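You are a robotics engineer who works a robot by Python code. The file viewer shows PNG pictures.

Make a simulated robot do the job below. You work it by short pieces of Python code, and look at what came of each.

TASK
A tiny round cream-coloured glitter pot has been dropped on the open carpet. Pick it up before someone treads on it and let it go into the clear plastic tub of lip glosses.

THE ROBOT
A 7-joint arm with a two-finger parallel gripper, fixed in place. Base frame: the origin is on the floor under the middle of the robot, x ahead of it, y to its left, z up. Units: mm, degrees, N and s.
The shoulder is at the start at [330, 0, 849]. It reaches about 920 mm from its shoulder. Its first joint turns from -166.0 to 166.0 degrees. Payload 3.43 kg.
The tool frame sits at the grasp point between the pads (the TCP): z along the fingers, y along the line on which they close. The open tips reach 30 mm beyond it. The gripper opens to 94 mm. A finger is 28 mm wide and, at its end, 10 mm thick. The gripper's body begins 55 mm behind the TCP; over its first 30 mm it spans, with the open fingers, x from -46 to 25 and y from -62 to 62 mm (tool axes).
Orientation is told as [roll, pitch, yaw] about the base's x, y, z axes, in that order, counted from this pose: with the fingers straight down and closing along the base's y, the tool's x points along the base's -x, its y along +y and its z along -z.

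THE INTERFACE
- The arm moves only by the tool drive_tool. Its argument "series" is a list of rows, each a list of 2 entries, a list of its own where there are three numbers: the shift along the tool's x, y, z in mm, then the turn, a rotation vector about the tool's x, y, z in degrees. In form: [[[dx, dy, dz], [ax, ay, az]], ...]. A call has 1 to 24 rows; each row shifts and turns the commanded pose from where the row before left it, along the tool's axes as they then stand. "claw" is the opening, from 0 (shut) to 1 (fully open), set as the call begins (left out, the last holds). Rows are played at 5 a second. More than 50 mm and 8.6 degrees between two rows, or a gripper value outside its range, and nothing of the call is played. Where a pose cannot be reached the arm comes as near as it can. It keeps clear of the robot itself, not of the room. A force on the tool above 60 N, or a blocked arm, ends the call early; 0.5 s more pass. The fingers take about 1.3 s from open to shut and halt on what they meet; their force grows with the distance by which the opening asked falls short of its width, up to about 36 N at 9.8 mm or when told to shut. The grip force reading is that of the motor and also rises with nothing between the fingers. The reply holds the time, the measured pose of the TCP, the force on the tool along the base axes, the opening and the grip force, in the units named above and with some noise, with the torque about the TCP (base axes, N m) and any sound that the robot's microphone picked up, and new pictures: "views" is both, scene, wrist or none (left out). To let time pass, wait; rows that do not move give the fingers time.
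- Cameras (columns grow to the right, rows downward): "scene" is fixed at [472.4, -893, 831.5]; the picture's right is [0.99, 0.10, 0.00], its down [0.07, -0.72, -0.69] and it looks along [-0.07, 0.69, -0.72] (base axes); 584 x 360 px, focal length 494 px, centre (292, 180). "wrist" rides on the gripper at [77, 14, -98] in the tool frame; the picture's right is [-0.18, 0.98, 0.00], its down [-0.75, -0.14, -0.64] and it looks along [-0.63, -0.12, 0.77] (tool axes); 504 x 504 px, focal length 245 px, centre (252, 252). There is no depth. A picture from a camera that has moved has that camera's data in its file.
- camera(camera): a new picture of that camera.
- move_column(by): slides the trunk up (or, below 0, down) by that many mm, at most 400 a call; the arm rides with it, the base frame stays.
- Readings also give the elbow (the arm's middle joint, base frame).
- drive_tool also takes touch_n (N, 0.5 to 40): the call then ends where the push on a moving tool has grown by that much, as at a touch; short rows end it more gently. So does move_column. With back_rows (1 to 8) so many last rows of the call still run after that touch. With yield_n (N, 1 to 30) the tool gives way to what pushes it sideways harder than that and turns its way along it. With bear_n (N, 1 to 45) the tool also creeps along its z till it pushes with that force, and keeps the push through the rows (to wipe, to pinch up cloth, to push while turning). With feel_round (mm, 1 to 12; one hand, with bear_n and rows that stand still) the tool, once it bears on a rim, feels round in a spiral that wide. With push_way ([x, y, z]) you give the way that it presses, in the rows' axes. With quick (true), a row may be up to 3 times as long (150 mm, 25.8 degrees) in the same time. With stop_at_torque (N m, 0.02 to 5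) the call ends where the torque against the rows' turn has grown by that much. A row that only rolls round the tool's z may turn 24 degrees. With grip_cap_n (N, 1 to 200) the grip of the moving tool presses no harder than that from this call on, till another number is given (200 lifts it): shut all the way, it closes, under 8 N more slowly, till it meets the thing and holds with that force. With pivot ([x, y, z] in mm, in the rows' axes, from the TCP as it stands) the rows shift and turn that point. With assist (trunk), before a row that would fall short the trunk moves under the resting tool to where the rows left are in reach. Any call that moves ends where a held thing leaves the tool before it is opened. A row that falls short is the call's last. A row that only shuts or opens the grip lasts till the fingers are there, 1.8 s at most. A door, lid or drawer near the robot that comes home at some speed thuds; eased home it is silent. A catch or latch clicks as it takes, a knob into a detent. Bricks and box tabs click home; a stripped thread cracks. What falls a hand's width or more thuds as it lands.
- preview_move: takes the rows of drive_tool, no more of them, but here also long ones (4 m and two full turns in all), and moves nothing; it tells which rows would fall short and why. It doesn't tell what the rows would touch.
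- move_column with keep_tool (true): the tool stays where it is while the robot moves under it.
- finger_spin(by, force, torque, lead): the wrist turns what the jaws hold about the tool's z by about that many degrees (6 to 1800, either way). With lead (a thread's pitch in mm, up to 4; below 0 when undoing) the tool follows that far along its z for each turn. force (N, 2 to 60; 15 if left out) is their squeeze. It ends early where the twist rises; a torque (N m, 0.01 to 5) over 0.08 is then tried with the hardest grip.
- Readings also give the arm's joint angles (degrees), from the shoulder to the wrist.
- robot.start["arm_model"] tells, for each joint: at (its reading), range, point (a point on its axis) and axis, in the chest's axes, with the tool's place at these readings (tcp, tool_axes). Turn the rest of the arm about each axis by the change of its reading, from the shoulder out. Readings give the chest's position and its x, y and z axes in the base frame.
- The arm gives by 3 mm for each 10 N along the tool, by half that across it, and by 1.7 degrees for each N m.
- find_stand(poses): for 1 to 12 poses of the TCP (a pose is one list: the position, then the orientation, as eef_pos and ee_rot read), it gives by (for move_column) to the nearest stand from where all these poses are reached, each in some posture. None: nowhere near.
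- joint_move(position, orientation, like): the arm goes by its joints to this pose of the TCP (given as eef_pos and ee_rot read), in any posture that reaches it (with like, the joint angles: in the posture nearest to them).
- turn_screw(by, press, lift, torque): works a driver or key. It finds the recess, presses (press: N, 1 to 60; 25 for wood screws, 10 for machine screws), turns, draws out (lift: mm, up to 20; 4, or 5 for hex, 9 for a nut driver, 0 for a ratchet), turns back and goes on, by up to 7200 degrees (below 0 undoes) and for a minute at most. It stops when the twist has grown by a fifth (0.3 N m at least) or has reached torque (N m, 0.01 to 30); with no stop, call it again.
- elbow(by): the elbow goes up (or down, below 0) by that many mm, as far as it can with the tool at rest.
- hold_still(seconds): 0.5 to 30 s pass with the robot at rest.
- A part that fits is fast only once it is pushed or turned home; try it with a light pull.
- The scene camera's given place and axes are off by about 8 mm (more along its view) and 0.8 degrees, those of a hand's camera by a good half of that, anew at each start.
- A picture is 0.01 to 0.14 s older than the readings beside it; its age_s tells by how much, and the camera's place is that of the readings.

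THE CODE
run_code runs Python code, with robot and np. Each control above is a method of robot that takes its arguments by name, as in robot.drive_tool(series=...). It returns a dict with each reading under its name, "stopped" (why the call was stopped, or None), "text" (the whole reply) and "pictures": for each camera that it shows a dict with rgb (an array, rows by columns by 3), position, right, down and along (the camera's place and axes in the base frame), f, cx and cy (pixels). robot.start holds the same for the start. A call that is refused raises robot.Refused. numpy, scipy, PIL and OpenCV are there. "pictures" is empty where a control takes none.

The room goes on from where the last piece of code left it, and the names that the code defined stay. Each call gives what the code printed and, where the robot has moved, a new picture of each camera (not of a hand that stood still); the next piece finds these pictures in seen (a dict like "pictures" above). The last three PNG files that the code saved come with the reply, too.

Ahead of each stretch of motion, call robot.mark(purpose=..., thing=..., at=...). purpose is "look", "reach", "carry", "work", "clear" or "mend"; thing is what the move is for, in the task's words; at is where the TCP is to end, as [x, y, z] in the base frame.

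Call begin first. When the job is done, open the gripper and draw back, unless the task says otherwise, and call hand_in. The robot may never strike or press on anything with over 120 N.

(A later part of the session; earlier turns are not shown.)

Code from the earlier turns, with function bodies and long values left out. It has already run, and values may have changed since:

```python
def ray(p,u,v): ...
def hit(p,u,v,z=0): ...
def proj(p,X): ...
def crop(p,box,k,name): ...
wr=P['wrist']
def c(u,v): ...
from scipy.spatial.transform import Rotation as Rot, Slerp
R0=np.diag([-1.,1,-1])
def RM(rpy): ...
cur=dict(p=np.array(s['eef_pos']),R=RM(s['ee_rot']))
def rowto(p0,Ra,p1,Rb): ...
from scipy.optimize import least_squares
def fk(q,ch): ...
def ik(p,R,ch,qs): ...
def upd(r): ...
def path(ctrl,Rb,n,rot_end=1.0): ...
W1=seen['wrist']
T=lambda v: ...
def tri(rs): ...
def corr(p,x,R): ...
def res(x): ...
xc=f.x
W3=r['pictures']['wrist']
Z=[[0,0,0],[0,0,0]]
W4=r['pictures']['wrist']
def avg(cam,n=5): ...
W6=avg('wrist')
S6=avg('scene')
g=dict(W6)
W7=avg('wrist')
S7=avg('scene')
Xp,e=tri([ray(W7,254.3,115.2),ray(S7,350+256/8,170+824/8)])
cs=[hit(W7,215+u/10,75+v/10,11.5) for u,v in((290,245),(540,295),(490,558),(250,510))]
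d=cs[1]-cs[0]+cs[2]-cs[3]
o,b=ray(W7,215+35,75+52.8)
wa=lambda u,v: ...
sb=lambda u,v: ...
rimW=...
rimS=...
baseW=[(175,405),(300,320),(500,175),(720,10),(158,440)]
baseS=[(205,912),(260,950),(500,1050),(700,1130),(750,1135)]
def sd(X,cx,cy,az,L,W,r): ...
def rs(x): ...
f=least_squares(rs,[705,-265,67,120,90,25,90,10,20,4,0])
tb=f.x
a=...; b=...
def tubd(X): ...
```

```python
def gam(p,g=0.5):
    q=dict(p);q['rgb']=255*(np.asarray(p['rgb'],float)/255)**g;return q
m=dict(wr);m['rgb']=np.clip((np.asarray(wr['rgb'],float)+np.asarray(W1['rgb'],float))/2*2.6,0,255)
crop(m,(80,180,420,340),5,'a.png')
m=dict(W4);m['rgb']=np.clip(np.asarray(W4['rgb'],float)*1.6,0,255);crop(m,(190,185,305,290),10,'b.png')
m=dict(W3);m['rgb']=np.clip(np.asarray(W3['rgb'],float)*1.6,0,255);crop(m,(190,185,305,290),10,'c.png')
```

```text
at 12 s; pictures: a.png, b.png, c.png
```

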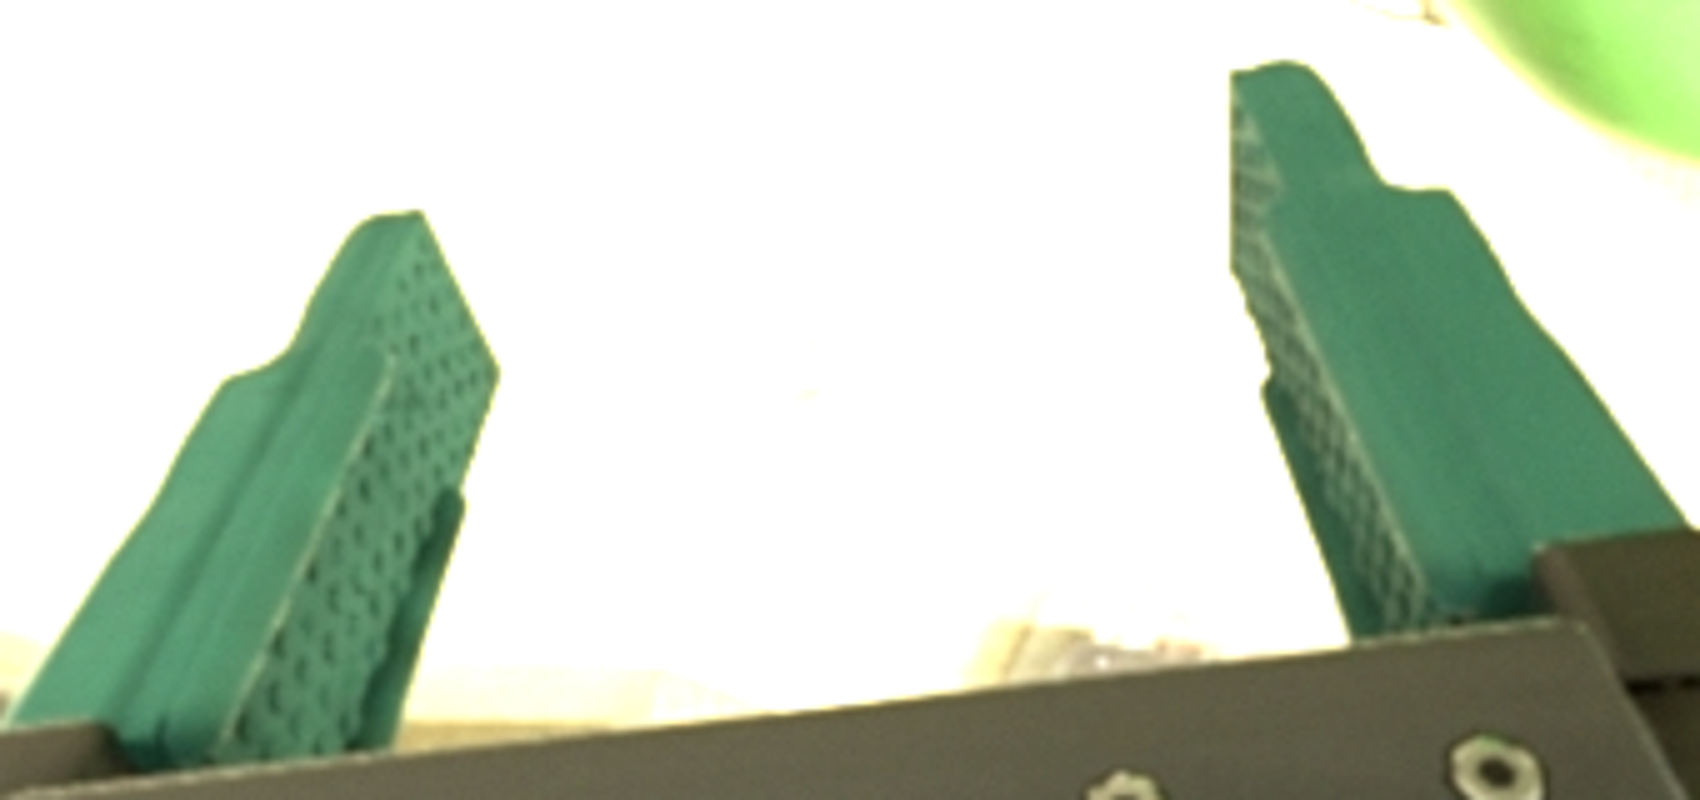

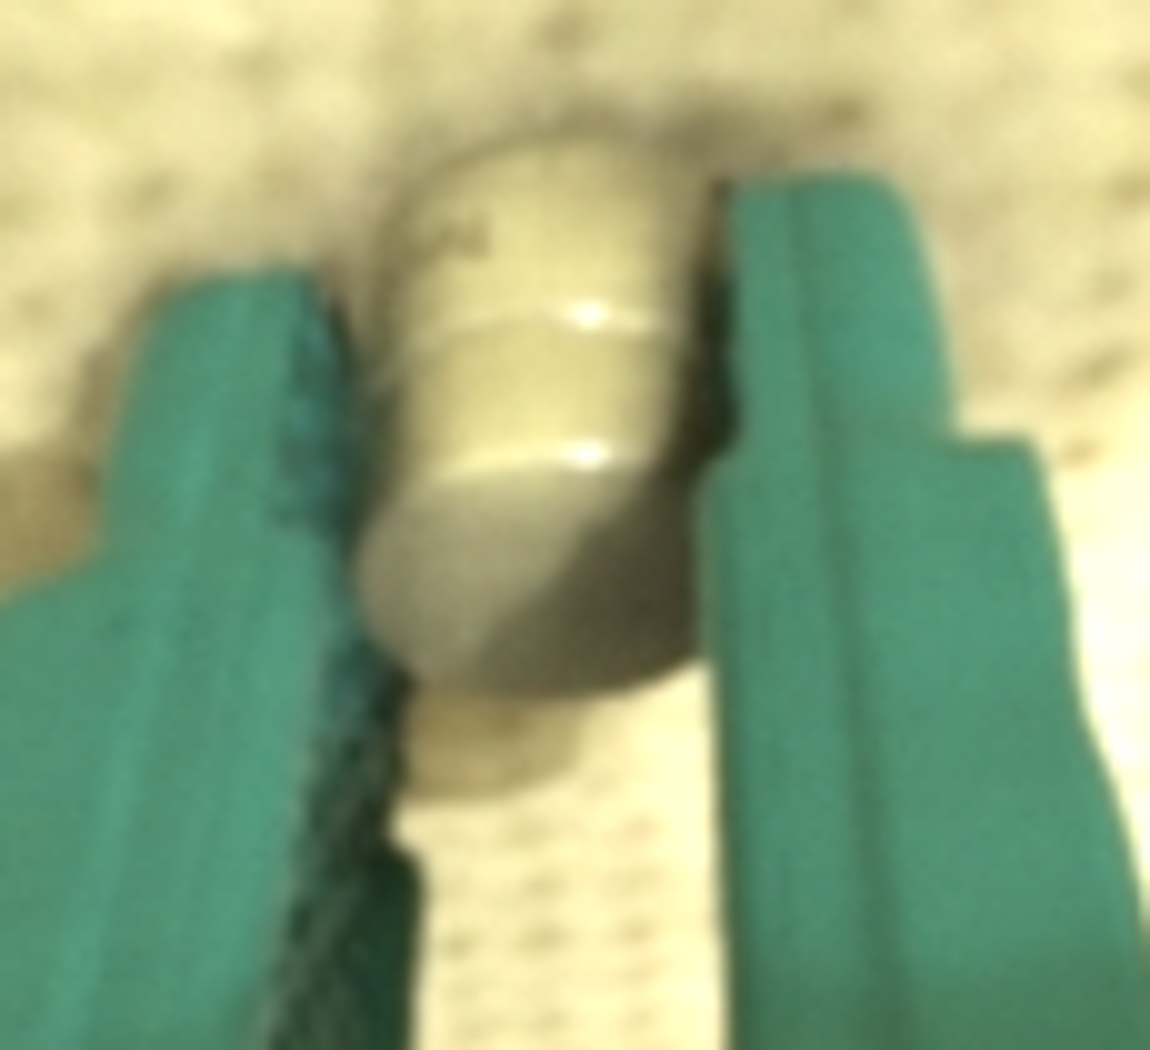

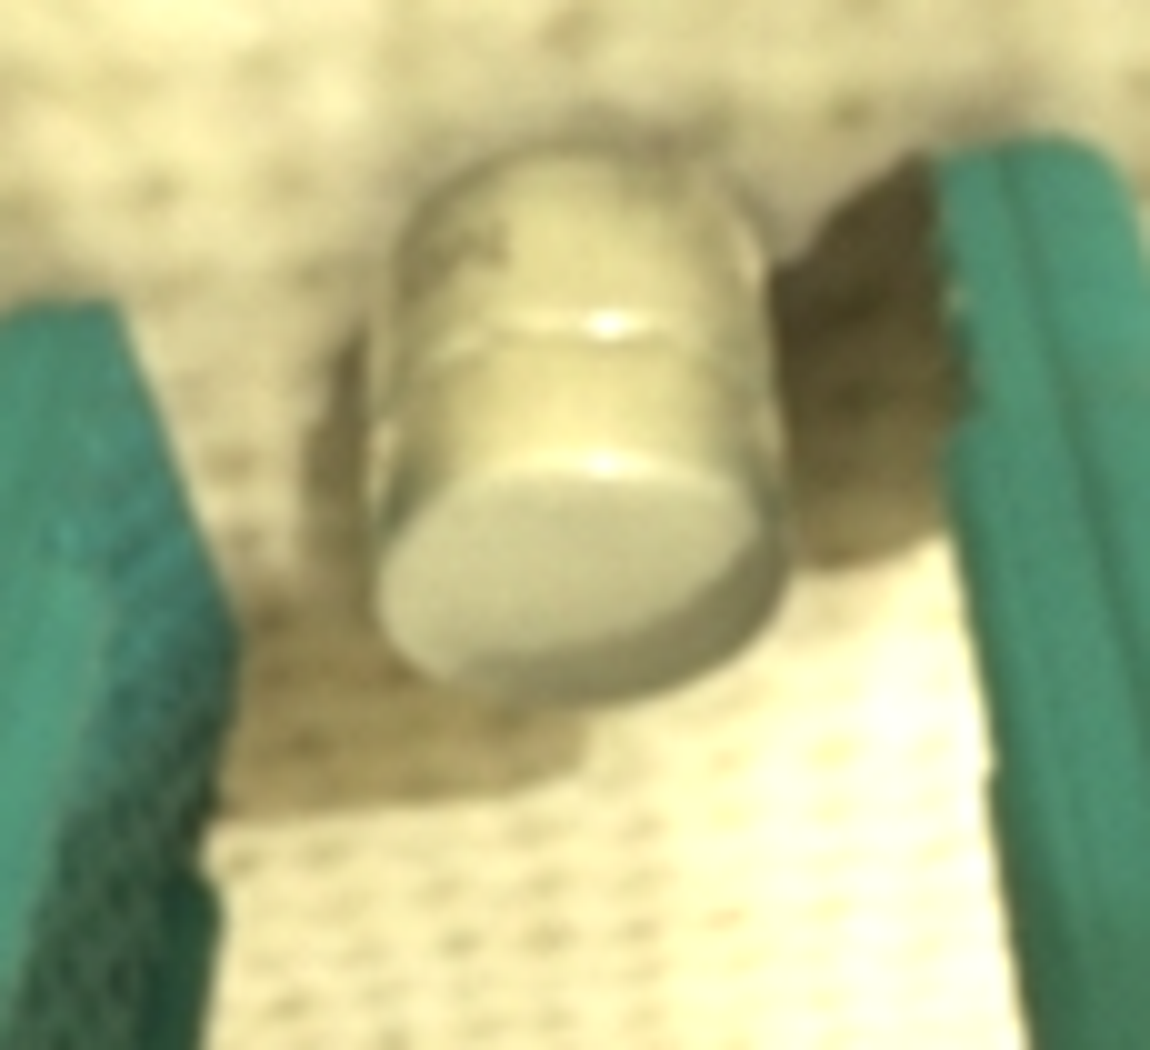

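```python
import itertools
def box(x,y,z,st=4):
    g=np.array(np.meshgrid(*[np.linspace(a,b,max(2,int(abs(b-a)/st)+1)) for a,b in(x,y,z)])).reshape(3,-1).T
    on=sum(np.isclose(g[:,k],l[0])|np.isclose(g[:,k],l[1]) for k,l in enumerate((x,y,z)))>0
    return g[on]
def fing(w):
    return np.vstack([box((-14,14),(sg*w/2,sg*(w/2+t)),z) for sg in(1,-1) for t,z in((8,(27,30)),(10,(5,27)),(16,(-55,5)))])
BODY=np.vstack([box((-25,25),(-62,62),(-85,-55),6),box((-46,-25),(-20,20),(-100,-55),5),box((-46,36),(-64,64),(-140,-85),10),box((55,100),(-10,38),(-125,-78),8)])
F36,F23=fing(38),fing(23)
POT=np.array([592.5,-335.5,11.7]);AZ=21
def segd(X,a,b):
    a=np.array(a,float);b=np.array(b,float);t=np.clip((X-a)@(b-a)/((b-a)@(b-a)),0,1);return np.linalg.norm(X-a-t[:,None]*(b-a),axis=1)
def obst(X): return np.minimum.reduce([tubd(X),segd(X,(611,-315,104),(650,-330,50))-10,segd(X,(690,-357,112),(657,-275,75))-9])
def clear(p,R,F): 
    A=F@R.T+p;B=BODY@R.T+p;return A[:,2].min(),obst(A).min(),obst(B).min()
SH=np.array([329.7,0.6,804.7]);out=[]
for flip,yaw,th,ro,off in itertools.product((0,1),(6,11,16,21),(10,14,18,22,26,30),(0,3,6,9,12),(-3,0,2,4)):
    R=RM([0,0,yaw]);R=Rot.from_euler('z',yaw,degrees=True).as_matrix()@Rot.from_euler('x',-ro,degrees=True).as_matrix()@Rot.from_euler('y',-th,degrees=True).as_matrix()@R0
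    if flip:R=R@np.diag([-1,-1,1])
    ax=np.array([np.cos(np.radians(yaw)),np.sin(np.radians(yaw)),0]);up=np.cross(ax,R[:,1]);up*=np.sign(up[2])
    p=POT+off*ax-30*R[:,2];p=p+up*(1.0-(F36@R.T+p)[:,2].min())/up[2]
    reach=np.linalg.norm(p-205*R[:,2]-SH)
    if reach>701:continue
    _,c1,c2=clear(p,R,F36);c3=obst(F23@R.T+p).min();loc=R.T@(POT-p)
    if c1>4 and c3>2.5 and c2>7:out.append((round(30-loc[2],1),flip,yaw,th,ro,off,round(reach),round(c1,1),round(c3,1),round(c2,1),round(loc[0],1)))
for fl in(0,1):
  for yw in (6,11,16,21):
    for o in sorted([o for o in out if o[1]==fl and o[2]==yw],reverse=True)[:3]:print([float(v) for v in o])
```

```text
[2.8, 0.0, 6.0, 26.0, 0.0, -3.0, 699.0, 4.9, 3.9, 9.5, -4.7]
[1.5, 0.0, 6.0, 26.0, 3.0, -3.0, 693.0, 4.9, 3.8, 9.5, -4.1]
[0.5, 0.0, 6.0, 30.0, 3.0, -3.0, 696.0, 5.1, 4.0, 16.3, -3.7]
[1.5, 0.0, 11.0, 26.0, 3.0, -3.0, 697.0, 6.7, 4.8, 11.1, -4.1]
[0.3, 0.0, 11.0, 26.0, 6.0, -3.0, 691.0, 6.7, 4.7, 11.1, -3.5]
[-0.7, 0.0, 11.0, 30.0, 6.0, -3.0, 696.0, 7.0, 4.9, 17.9, -3.1]
[1.6, 0.0, 16.0, 26.0, 6.0, 0.0, 696.0, 6.0, 3.0, 9.4, -0.8]
[0.4, 0.0, 16.0, 26.0, 9.0, 0.0, 690.0, 6.1, 2.9, 9.5, -0.2]
[0.3, 0.0, 16.0, 26.0, 6.0, -3.0, 696.0, 8.6, 5.9, 12.4, -3.5]
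[0.4, 0.0, 21.0, 26.0, 9.0, 0.0, 695.0, 8.2, 4.3, 10.9, -0.2]
[0.3, 0.0, 21.0, 26.0, 6.0, -3.0, 701.0, 10.5, 7.1, 13.7, -3.5]
[0.1, 0.0, 21.0, 22.0, 9.0, -3.0, 690.0, 10.4, 6.9, 7.0, -3.3]
[5.1, 1.0, 6.0, 18.0, 0.0, -3.0, 697.0, 4.7, 3.8, 8.3, 4.8]
[3.9, 1.0, 6.0, 22.0, 0.0, -3.0, 697.0, 4.8, 3.8, 13.9, 4.8]
[3.8, 1.0, 6.0, 18.0, 3.0, -3.0, 690.0, 4.7, 3.7, 8.9, 4.4]
[5.1, 1.0, 11.0, 18.0, 0.0, -3.0, 700.0, 6.6, 4.8, 8.9, 4.8]
[3.8, 1.0, 11.0, 18.0, 3.0, -3.0, 693.0, 6.5, 4.7, 9.6, 4.4]
[2.6, 1.0, 11.0, 22.0, 3.0, -3.0, 695.0, 6.6, 4.7, 15.1, 4.3]
[4.7, 1.0, 16.0, 18.0, 3.0, 0.0, 697.0, 5.8, 2.9, 8.0, 1.5]
[3.8, 1.0, 16.0, 22.0, 3.0, 0.0, 699.0, 5.8, 2.9, 13.1, 1.5]
[3.8, 1.0, 16.0, 18.0, 3.0, -3.0, 696.0, 8.4, 5.8, 10.2, 4.4]
[4.7, 1.0, 21.0, 18.0, 3.0, 0.0, 700.0, 7.8, 4.2, 8.3, 1.5]
[3.8, 1.0, 21.0, 18.0, 3.0, -3.0, 700.0, 10.3, 7.0, 10.5, 4.4]
[3.4, 1.0, 21.0, 18.0, 6.0, 0.0, 693.0, 7.8, 4.1, 9.4, 1.1]
at 12 s; pictures: none, as the robot has not moved
```

```python
def ori(yaw,th,ro): return Rot.from_euler('z',yaw,degrees=True).as_matrix()@Rot.from_euler('x',-ro,degrees=True).as_matrix()@Rot.from_euler('y',-th,degrees=True).as_matrix()@R0
def grasp(POT,yaw,th,ro,off,zc=1.0):
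    R=ori(yaw,th,ro);ax=np.array([np.cos(np.radians(yaw)),np.sin(np.radians(yaw)),0]);up=np.cross(ax,R[:,1]);up*=np.sign(up[2])
    p=POT+off*ax-30*R[:,2];return p+up*(zc-(F36@R.T+p)[:,2].min())/up[2],R
pg,Rg=grasp(POT,13,25,3,-2);pre=pg-40*Rg[:,2];print(pg,pre,clear(pg,Rg,F36),clear(pg,Rg,F23),np.linalg.norm(pg-205*Rg[:,2]-SH))
rows,pts,Rs=path([pre-70*Rg[:,2],pre],Rg,11)
cl=np.array([clear(p,R,F36) for p,R in zip(pts,Rs)]);print(cl.round())
pv=robot.preview_move(series=rows+[[[0,0,20],[0,0,0]],[[0,0,22],[0,0,0]]])['text'];print(pv)
if 'every row' in pv and cl.min()>10:
    robot.mark(purpose='mend',thing='glitter pot',at=pre.tolist())
    r=robot.drive_tool(series=rows,claw=0.41);upd(r)
    W8=avg('wrist');S8=avg('scene');crop(W8,(150,110,350,310),5,'a.png');crop(S8,(320,190,440,310),8,'b.png');print(proj(W8,POT))
```

```text
[ 577.91739113 -337.58796665   35.47358962] [ 561.01912831 -339.54203187   71.67621857] (np.float64(1.0), np.float64(6.519097697929645), np.float64(8.894403687554728)) (np.float64(1.392519671822079), np.float64(4.246356185910315), np.float64(8.894403687554728)) 698.6097928926672
max step 17.308494711611512 7.449763294844265
[[174.  65. 149.]
 [168.  61. 145.]
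 [159.  54. 138.]
 [147.  46. 128.]
 [132.  35. 117.]
 [116.  27. 105.]
 [ 99.  24.  92.]
 [ 81.  17.  78.]
 [ 66.  18.  65.]
 [ 53.  18.  54.]
 [ 43.  18.  46.]
 [ 37.  17.  41.]]
every row is in reach
time_s: 15.2
eef_pos: [559.8, -340.2, 73.9]
ee_rot: [-3.3, -24.9, 14.6]
wrist_force: [-0.3, 0.6, 0.7]
moment: [-0.02, 0.0, -0.01]
grip_width: 39.0
gripper_force: 0.1
joint angles: [62.1, 8.8, -4.1, 59.3, 27.2, -59.8, -84.1]
elbow: [374.3, -80.3, 444.2]
joints allow a turn about the tool's z of: [260.0, -90.0]
trunk travel left (down, up): [0.0, 610.0]
chest position: [329.7, 0.6, 804.5]
chest axes: [[1.0, 0.0, -0.0001], [0.0, 1.0, 0.0], [0.0001, 0.0, 1.0]]
taken
taken
[247.77304415 195.88731089]
at 15 s; pictures: scene, wrist, a.png, b.png
```

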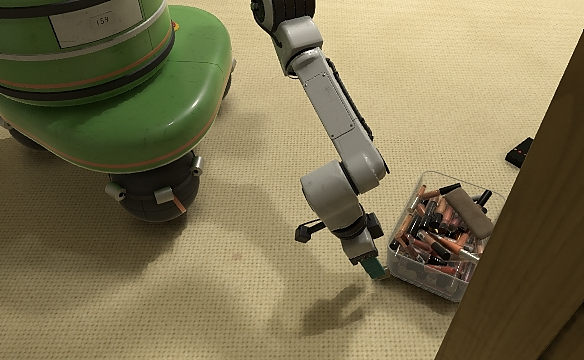

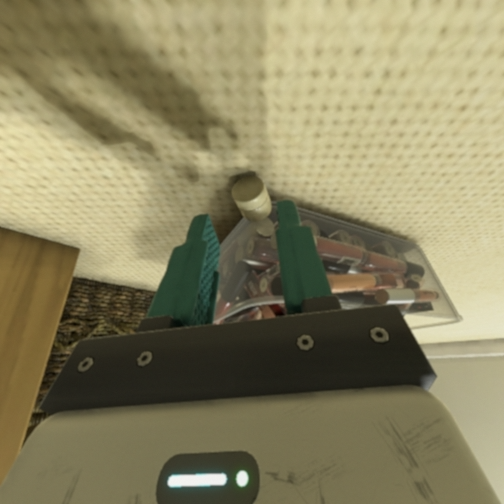

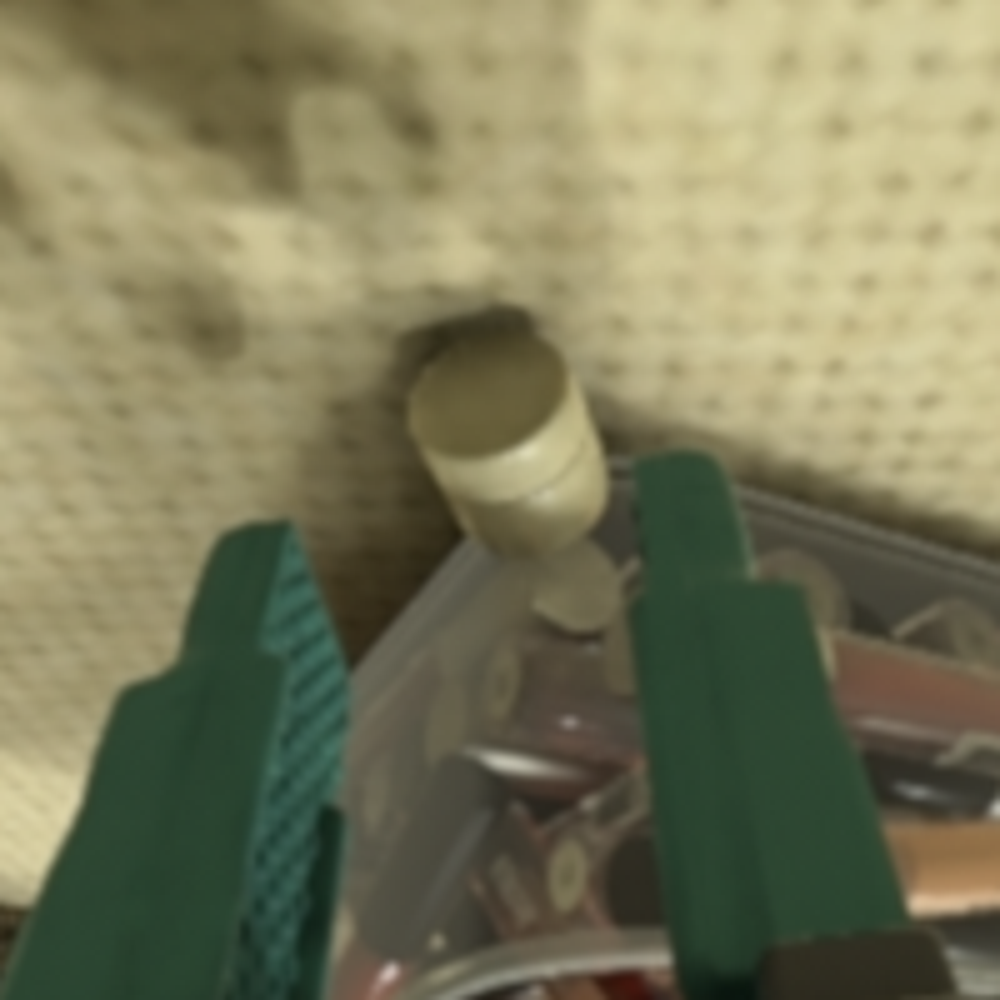

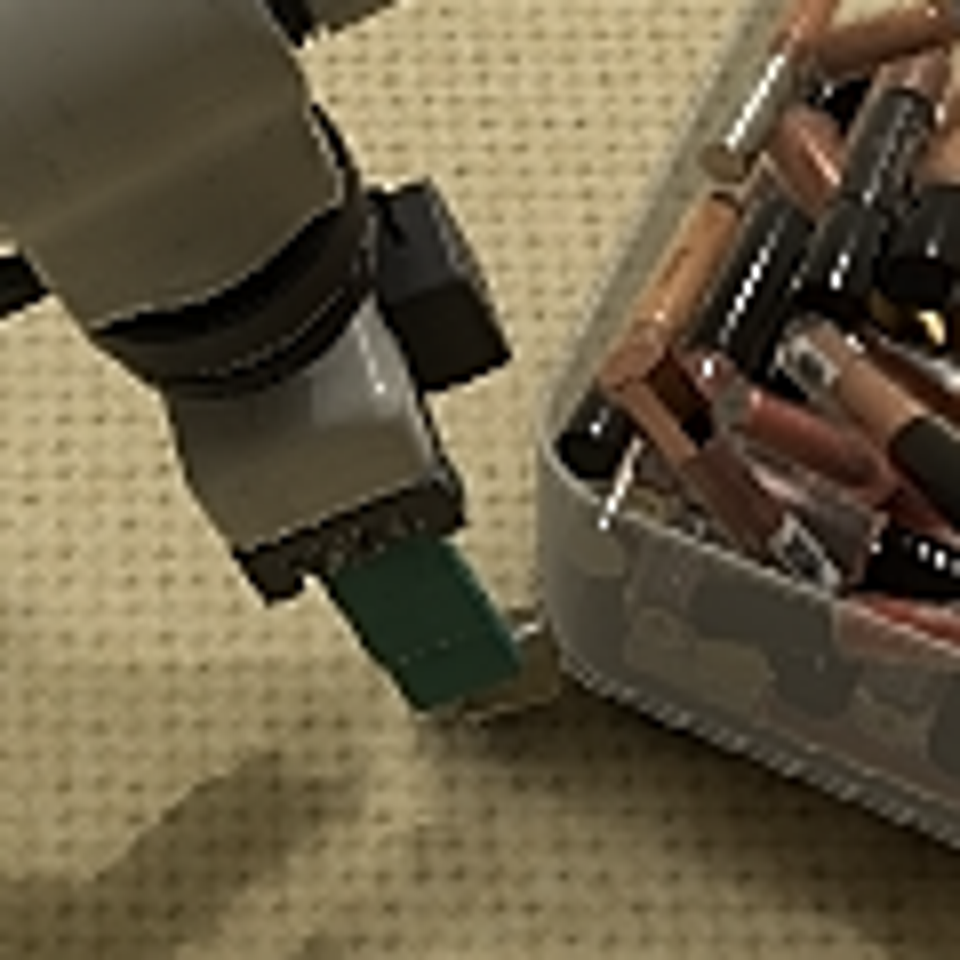

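```python
print('lid',tri([ray(W8,247.8,179),ray(W7,242,112.8)]),hit(W8,247.8,179,11.7))
print('base',tri([ray(W8,150+531/5,110+497/5),ray(W7,266.5,117.6)]),hit(W8,150+531/5,110+497/5,11.7))
print('centre',tri([ray(W8,252,194.8),ray(W7,254.3,115.2)]),hit(W8,252,194.8,11.7))
B=[hit(W8,150+u/5,110+v/5,2) for u,v in((360,662),(420,590),(465,542),(620,458),(780,485),(990,555))];print(np.round(B),tubd(B))
B=[hit(W8,150+u/5,110+v/5,89) for u,v in((400,990),(480,950),(560,935),(660,932))];print(np.round(B),tubd(B))
print(proj(S8,T((-46,-18,-55))),(320+510/8,190+357/8),proj(S8,T((14,-27,30))),(320+415/8,190+710/8))
```

```text
lid (array([ 580.04219249, -338.31204016,    9.23426011]), [np.float64(2.791922541409766), np.float64(2.7919225414098108)]) [ 574.82230403 -336.33401312   11.7       ]
base (array([ 603.73010979, -328.91416439,   15.86161283]), [np.float64(0.3814513839592961), np.float64(0.3814513839593258)]) [ 609.24177845 -328.01518029   11.7       ]
centre (array([ 592.11050881, -333.74683633,   12.12107419]), [np.float64(1.5618346074710785), np.float64(1.5618346074710172)]) [ 591.1916649  -332.49925783   11.7       ]
[[ 685. -359.    2.]
 [ 654. -346.    2.]
 [ 637. -338.    2.]
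 [ 612. -313.    2.]
 [ 618. -284.    2.]
 [ 640. -238.    2.]] [-4.78322611 -5.05503623 -6.04158754 -3.6310762   1.21410137 -0.45931321]
[[ 613. -348.   89.]
 [ 592. -338.   89.]
 [ 585. -329.   89.]
 [ 585. -318.   89.]] [1.09558836 5.06901878 7.65336878 8.19899664]
[387.80661278 237.0416018 ] (383.75, 234.625) [372.88983958 277.64073818] (371.875, 278.75)
at 15 s; pictures: none, as the robot has not moved
```

```python
POT=np.array([591.5,-333,11.7])
pg,Rg=grasp(POT,13,25,3,-0.5,zc=0.8)
cur['p']=pre.copy();cur['R']=Rg.copy()
rows,pts,Rs=path([pg-22*Rg[:,2],pg],Rg,7)
pv=robot.preview_move(series=rows)['text'];print(pv,pg,clear(pg,Rg,F36),clear(pg,Rg,F23))
robot.mark(purpose='mend',thing='glitter pot',at=pg.tolist())
r=robot.drive_tool(series=rows,touch_n=3);upd(r)
W9=avg('wrist');S9=avg('scene');crop(W9,(170,140,330,300),6,'a.png');crop(S9,(330,200,440,310),8,'b.png');print(proj(W9,POT),clear(cur['p'],cur['R'],F36),cur['R'].T@(POT-cur['p']))
```

```text
max step 7.798294728828294 0.0
every row is in reach [ 578.38130406 -334.76075299   35.27358962] (np.float64(0.7999999999999972), np.float64(6.876765574040597), np.float64(7.862504282618016)) (np.float64(1.192519671822076), np.float64(3.7594352833416345), np.float64(7.862504282618016))
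time_s: 17.3
eef_pos: [577.6, -335.0, 36.2]
ee_rot: [-3.2, -24.9, 14.5]
wrist_force: [0.4, 0.5, 0.0]
moment: [0.06, -0.03, 0.02]
grip_width: 39.0
gripper_force: 0.1
joint angles: [59.7, 15.8, -5.4, 41.7, 31.6, -49.1, -87.3]
elbow: [401.1, -116.2, 457.1]
joints allow a turn about the tool's z of: [280.0, -90.0]
trunk travel left (down, up): [0.0, 610.0]
chest position: [329.7, 0.6, 804.5]
chest axes: [[1.0, 0.0, -0.0001], [0.0, 1.0, 0.0], [0.0001, 0.0, 1.0]]
taken
taken
[246.3434494  227.97909833] (np.float64(1.769527876313937), np.float64(7.522268727609166), np.float64(8.639578056487256)) [-2.345154    0.02697154 28.14177545]
at 17 s; pictures: scene, wrist, a.png, b.png
```

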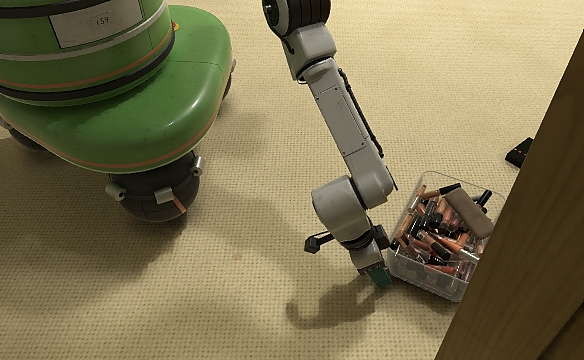

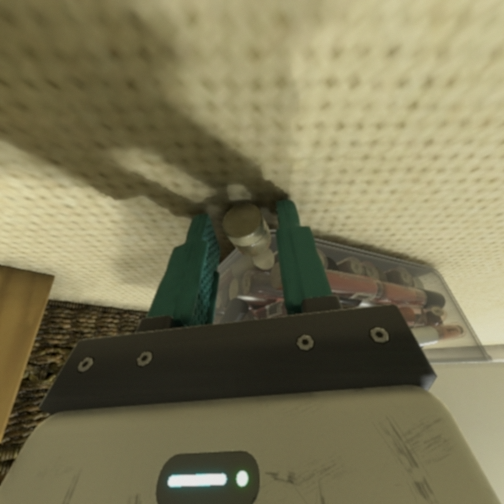

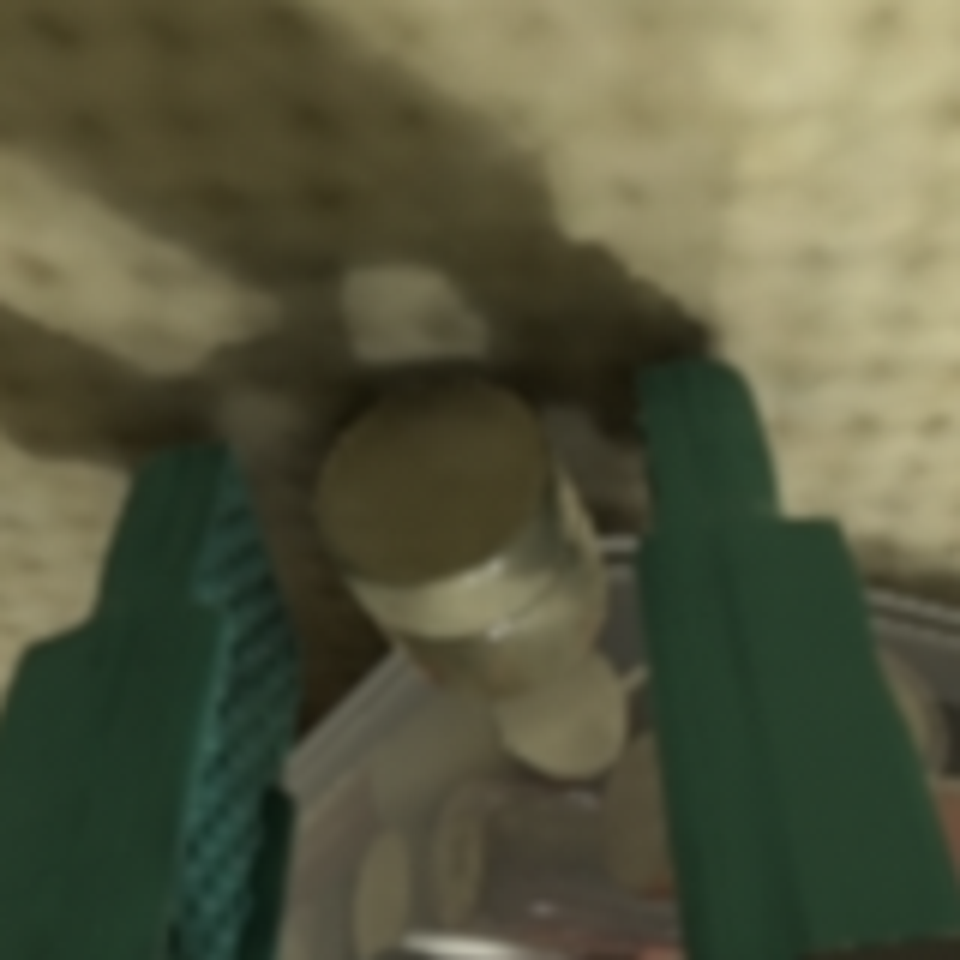

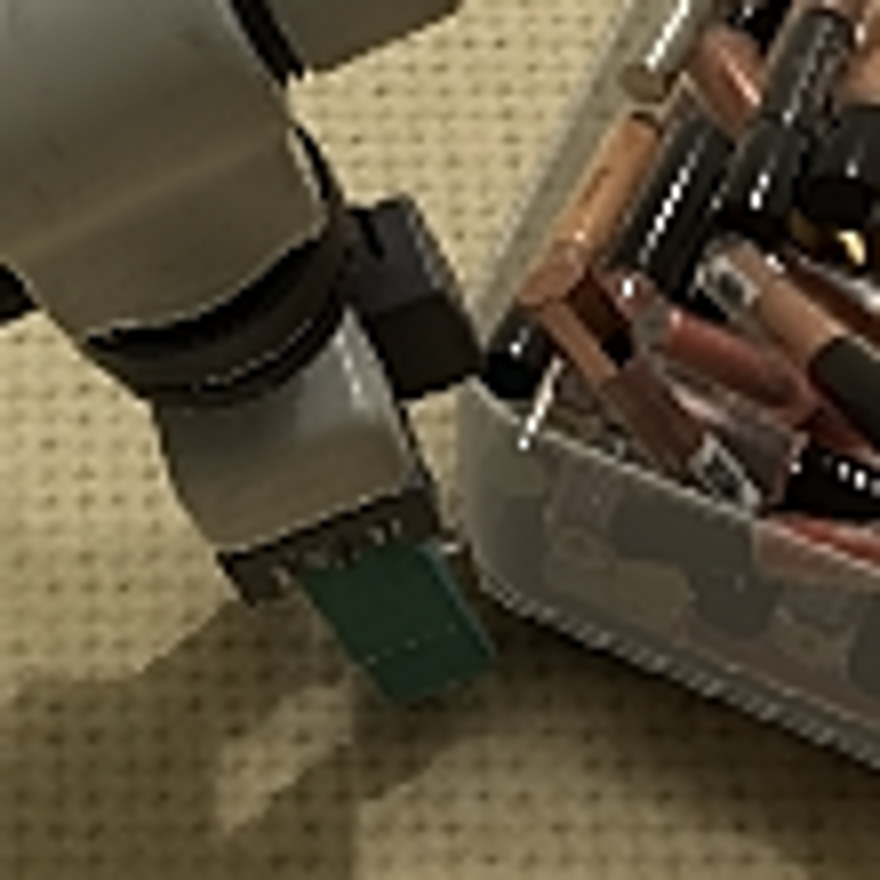

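```python
pg2=pg+[0,0,-1.2]
robot.mark(purpose='mend',thing='glitter pot',at=pg2.tolist())
r=robot.drive_tool(series=[rowto(pg,Rg,pg2,Rg)]+[Z]*6,claw=0,grip_cap_n=22);upd(r)
W10=avg('wrist');S10=avg('scene');crop(gam(W10,.7),(170,140,330,300),6,'a.png');crop(S10,(330,200,440,310),8,'b.png')
```

```text
time_s: 18.8
eef_pos: [578.1, -335.4, 34.6]
ee_rot: [-3.2, -24.9, 14.6]
wrist_force: [-0.7, 0.2, 0.3]
mean force: [-0.06, 0.1, -0.05]
moment: [-0.01, 0.02, -0.01]
grip_width: 23.1
gripper_force: 19.9
joint angles: [59.5, 16.1, -5.5, 40.8, 31.8, -48.7, -87.5]
elbow: [403.9, -115.1, 460.8]
joints allow a turn about the tool's z of: [280.0, -90.0]
trunk travel left (down, up): [0.0, 610.0]
chest position: [329.7, 0.6, 804.5]
chest axes: [[1.0, 0.0, -0.0001], [0.0, 1.0, 0.0], [0.0001, 0.0, 1.0]]
taken
taken
at 19 s; pictures: scene, wrist, a.png, b.png
```

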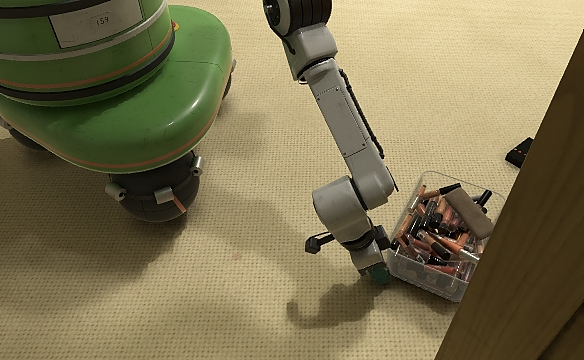

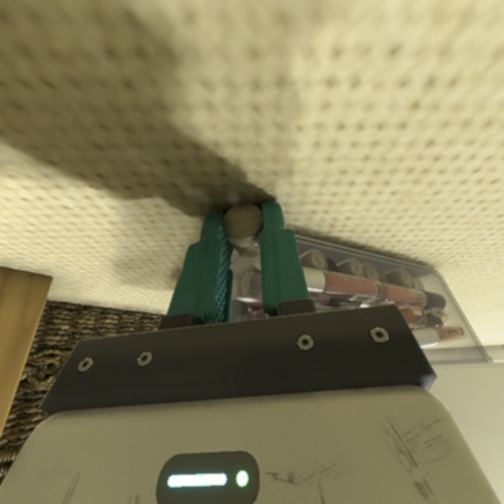

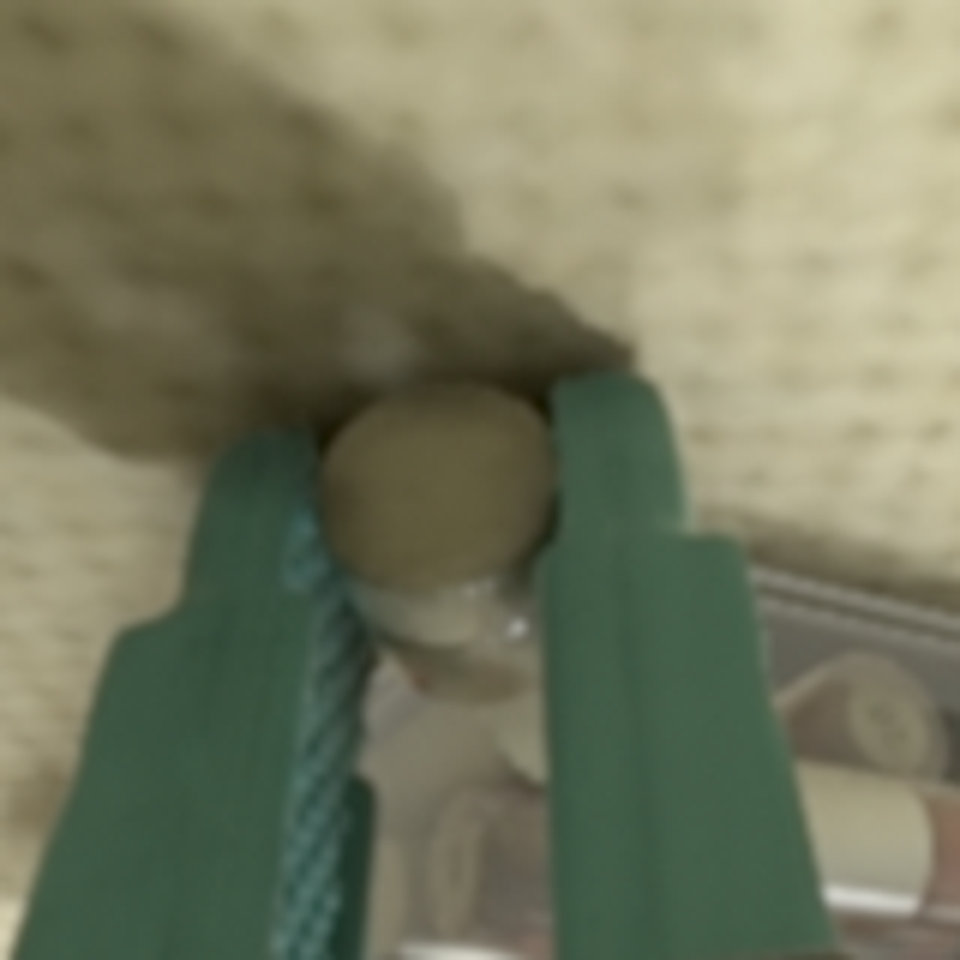

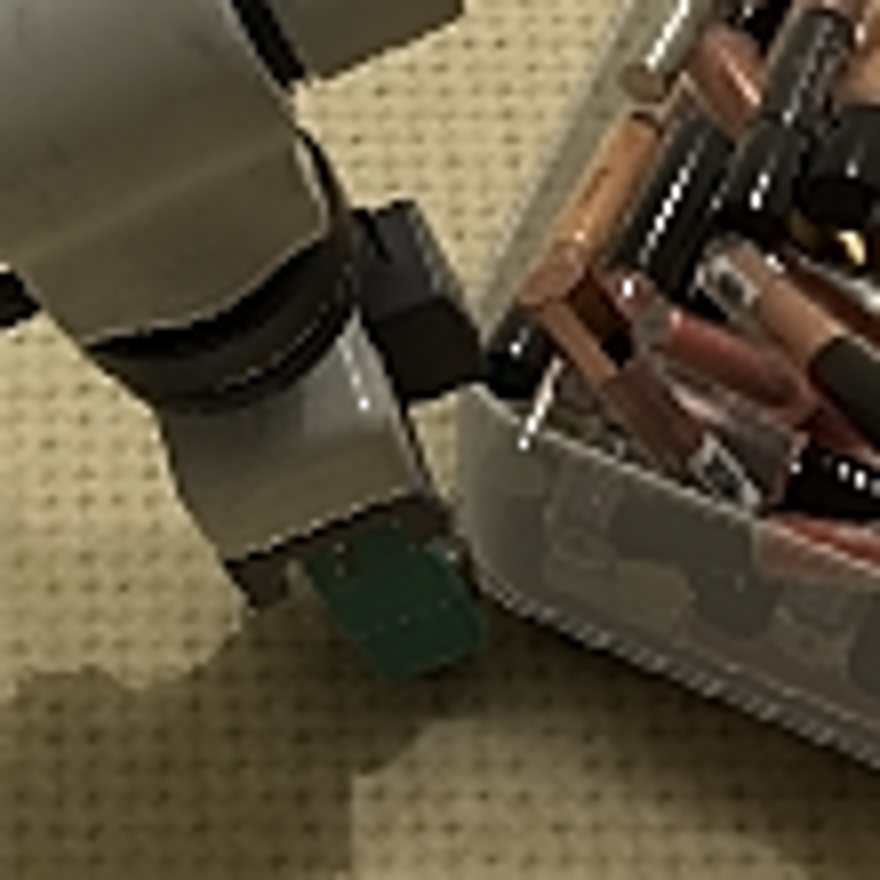

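```python
potT=cur['R'].T@(POT-cur['p']);print(potT)
cur['p']=pg2.copy();cur['R']=Rg.copy();pl=pg2-40*Rg[:,2]
rows,pts,Rs=path([pl],Rg,5)
robot.mark(purpose='carry',thing='glitter pot',at=pl.tolist())
r=robot.drive_tool(series=rows);upd(r)
W11=avg('wrist');crop(gam(W11,.7),(170,140,330,300),6,'a.png')
```

```text
[-2.66892554  0.42489067 26.50332629]
max step 10.68800000000006 0.0
time_s: 20.2
eef_pos: [558.9, -336.9, 69.8]
ee_rot: [-3.2, -24.9, 14.6]
wrist_force: [-0.3, -0.1, -1.0]
moment: [0.01, 0.0, 0.01]
grip_width: 23.1
gripper_force: 20.3
joint angles: [61.7, 8.6, -3.6, 58.8, 27.3, -59.2, -84.3]
elbow: [374.4, -80.7, 445.0]
joints allow a turn about the tool's z of: [260.0, -90.0]
trunk travel left (down, up): [0.0, 610.0]
chest position: [329.7, 0.6, 804.5]
chest axes: [[1.0, 0.0, -0.0001], [0.0, 1.0, 0.0], [0.0001, 0.0, 1.0]]
taken
at 20 s; pictures: scene, wrist, a.png
```

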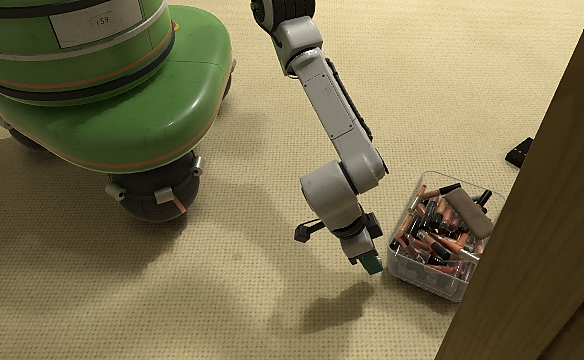

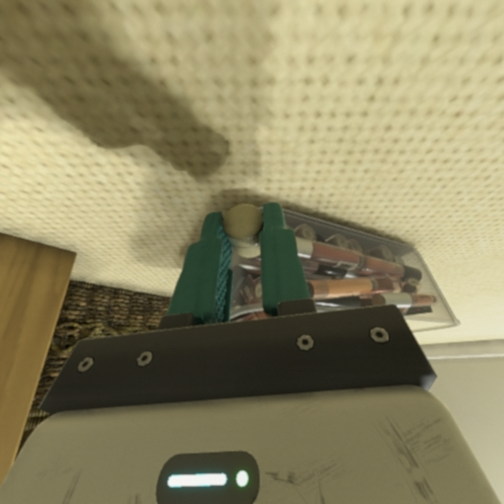

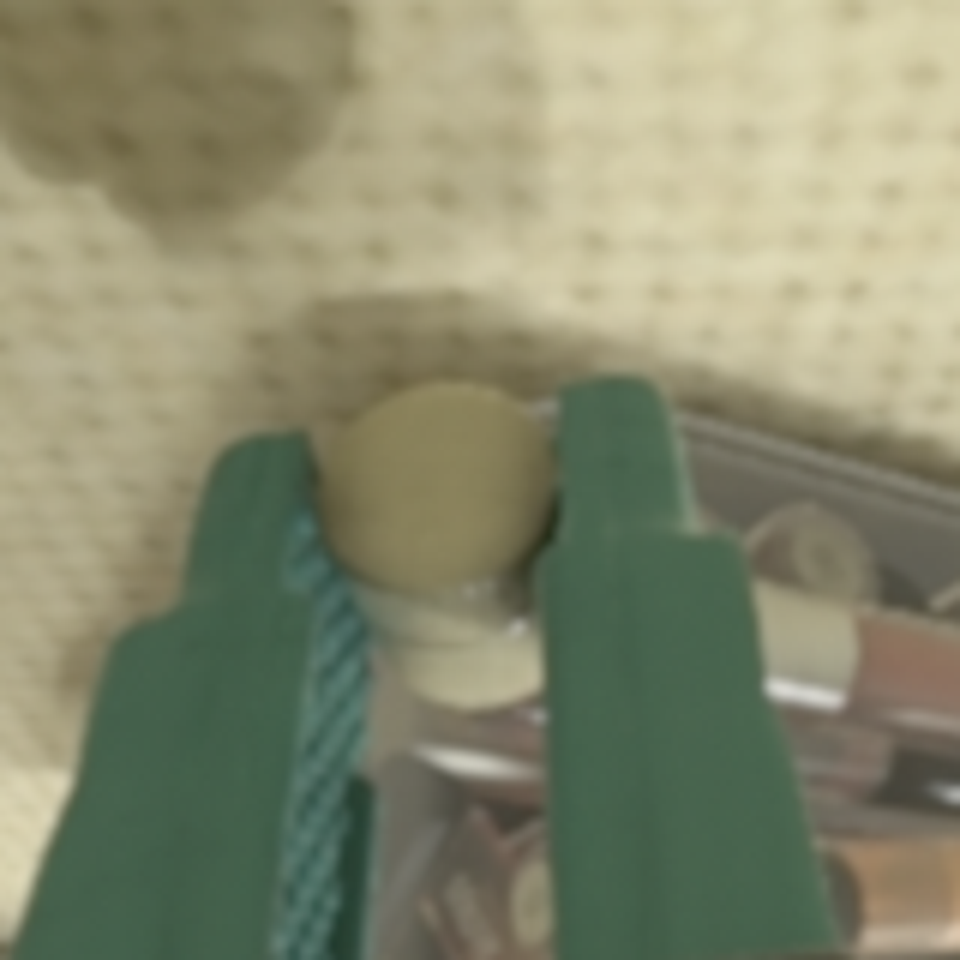

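```python
print(tri([ray(W7,*wa(1010,205)),ray(S7,*sb(545,345))]),tri([ray(W7,*wa(865,830)),ray(S7,*sb(1040,560))]))
cur['p']=pl.copy();cur['R']=Rg.copy()
Rt=ori(10,8,0);pa=np.array([690,-235,178.])
rows,pts,Rs=path([pl+[-20,5,95],[590,-275,205],pa],Rt,16)
PB=box((-19,14),(-12,12),(12,42))
cl=np.array([clear(p,R,np.vstack([F23,PB])) for p,R in zip(pts,Rs)]);print(np.c_[pts,cl].round())
pv=robot.preview_move(series=rows)['text'];print(pv)
if 'every row' in pv and cl.min()>7:
    robot.mark(purpose='carry',thing='glitter pot',at=pa.tolist())
    r=robot.drive_tool(series=rows);upd(r)
    W12=avg('wrist');S12=avg('scene');crop(gam(W12,.75),(0,0,504,330),3,'a.png');crop(S12,(370,110,520,310),6,'b.png')
```

```text
(array([ 688.86313599, -194.42638899,   69.13268631]), [np.float64(0.14494619287250765), np.float64(0.14494619287222693)]) (array([ 790.07163329, -277.12489806,   97.57175134]), [np.float64(0.7951164953799709), np.float64(0.7951164953798768)])
max step 20.60465759791442 1.4784497516655644
[[ 561. -337.   70.   26.    6.   39.]
 [ 560. -336.   77.   32.    6.   44.]
 [ 559. -335.   87.   42.    6.   52.]
 [ 557. -333.   99.   55.    5.   63.]
 [ 557. -330.  115.   70.    3.   76.]
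 [ 559. -324.  131.   87.    9.   89.]
 [ 564. -316.  148.  103.    8.  102.]
 [ 573. -306.  162.  118.   15.  112.]
 [ 586. -294.  174.  129.   23.  118.]
 [ 601. -283.  181.  137.   30.  121.]
 [ 618. -272.  185.  141.   38.  121.]
 [ 634. -262.  186.  142.   49.  121.]
 [ 649. -253.  186.  142.   53.  122.]
 [ 663. -247.  184.  140.   51.  123.]
 [ 675. -241.  182.  138.   49.  125.]
 [ 684. -237.  180.  136.   47.  123.]
 [ 690. -235.  178.  134.   46.  122.]]
every row is in reach
at 20 s; pictures: scene, wrist
```

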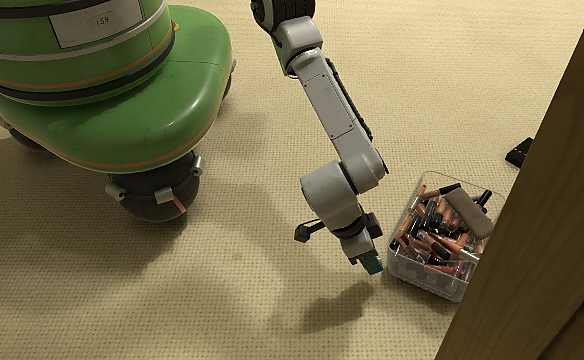

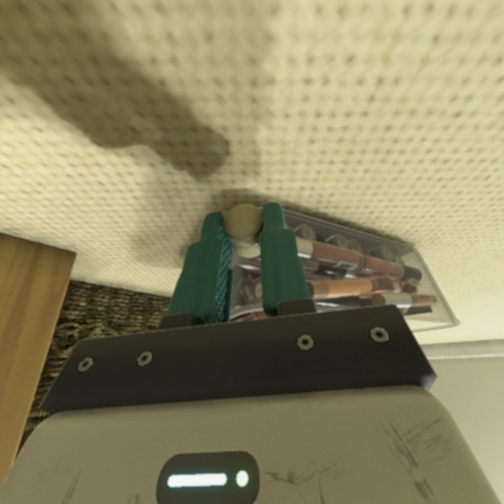

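```python
pa=np.array([692,-228,170.])
rows,pts,Rs=path([pl+[-55,10,95],[570,-265,215],pa],Rt,16)
cl=np.array([clear(p,R,np.vstack([F23,PB])) for p,R in zip(pts,Rs)]);print(np.c_[pts,cl].round())
pv=robot.preview_move(series=rows)['text'];print(pv)
if 'every row' in pv and cl[2:].min()>8:
    robot.mark(purpose='carry',thing='glitter pot',at=pa.tolist())
    r=robot.drive_tool(series=rows);upd(r)
    W12=avg('wrist');S12=avg('scene');crop(gam(W12,.75),(0,0,504,330),3,'a.png');crop(S12,(370,110,520,310),6,'b.png')
```

```text
max step 22.997900620389018 1.4784497516655644
[[ 561. -337.   70.   26.    6.   39.]
 [ 558. -336.   77.   32.    8.   46.]
 [ 553. -334.   87.   42.   12.   56.]
 [ 548. -332.  100.   55.   15.   68.]
 [ 543. -327.  116.   71.   16.   83.]
 [ 542. -320.  134.   90.   21.   98.]
 [ 545. -310.  153.  108.   26.  112.]
 [ 555. -297.  168.  124.   30.  123.]
 [ 571. -284.  179.  134.   37.  127.]
 [ 589. -272.  185.  140.   42.  127.]
 [ 609. -261.  187.  142.   46.  124.]
 [ 628. -252.  186.  142.   53.  121.]
 [ 646. -244.  183.  139.   50.  119.]
 [ 662. -238.  180.  136.   47.  119.]
 [ 675. -233.  176.  132.   43.  120.]
 [ 685. -230.  172.  129.   40.  119.]
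 [ 692. -228.  170.  126.   38.  117.]]
every row is in reach
time_s: 24.1
eef_pos: [690.9, -228.2, 169.5]
ee_rot: [-0.2, -8.1, 10.1]
wrist_force: [0.0, -0.7, -1.2]
moment: [0.03, -0.01, 0.03]
grip_width: 23.1
gripper_force: 20.4
joint angles: [43.0, 5.7, -19.3, 80.5, 6.4, -79.1, -34.5]
elbow: [390.7, -38.9, 443.0]
joints allow a turn about the tool's z of: [200.0, -140.0]
trunk travel left (down, up): [0.0, 610.0]
chest position: [329.7, 0.6, 804.5]
chest axes: [[1.0, 0.0, -0.0001], [0.0, 1.0, 0.0], [0.0001, 0.0, 1.0]]
taken
taken
at 24 s; pictures: scene, wrist, a.png, b.png
```

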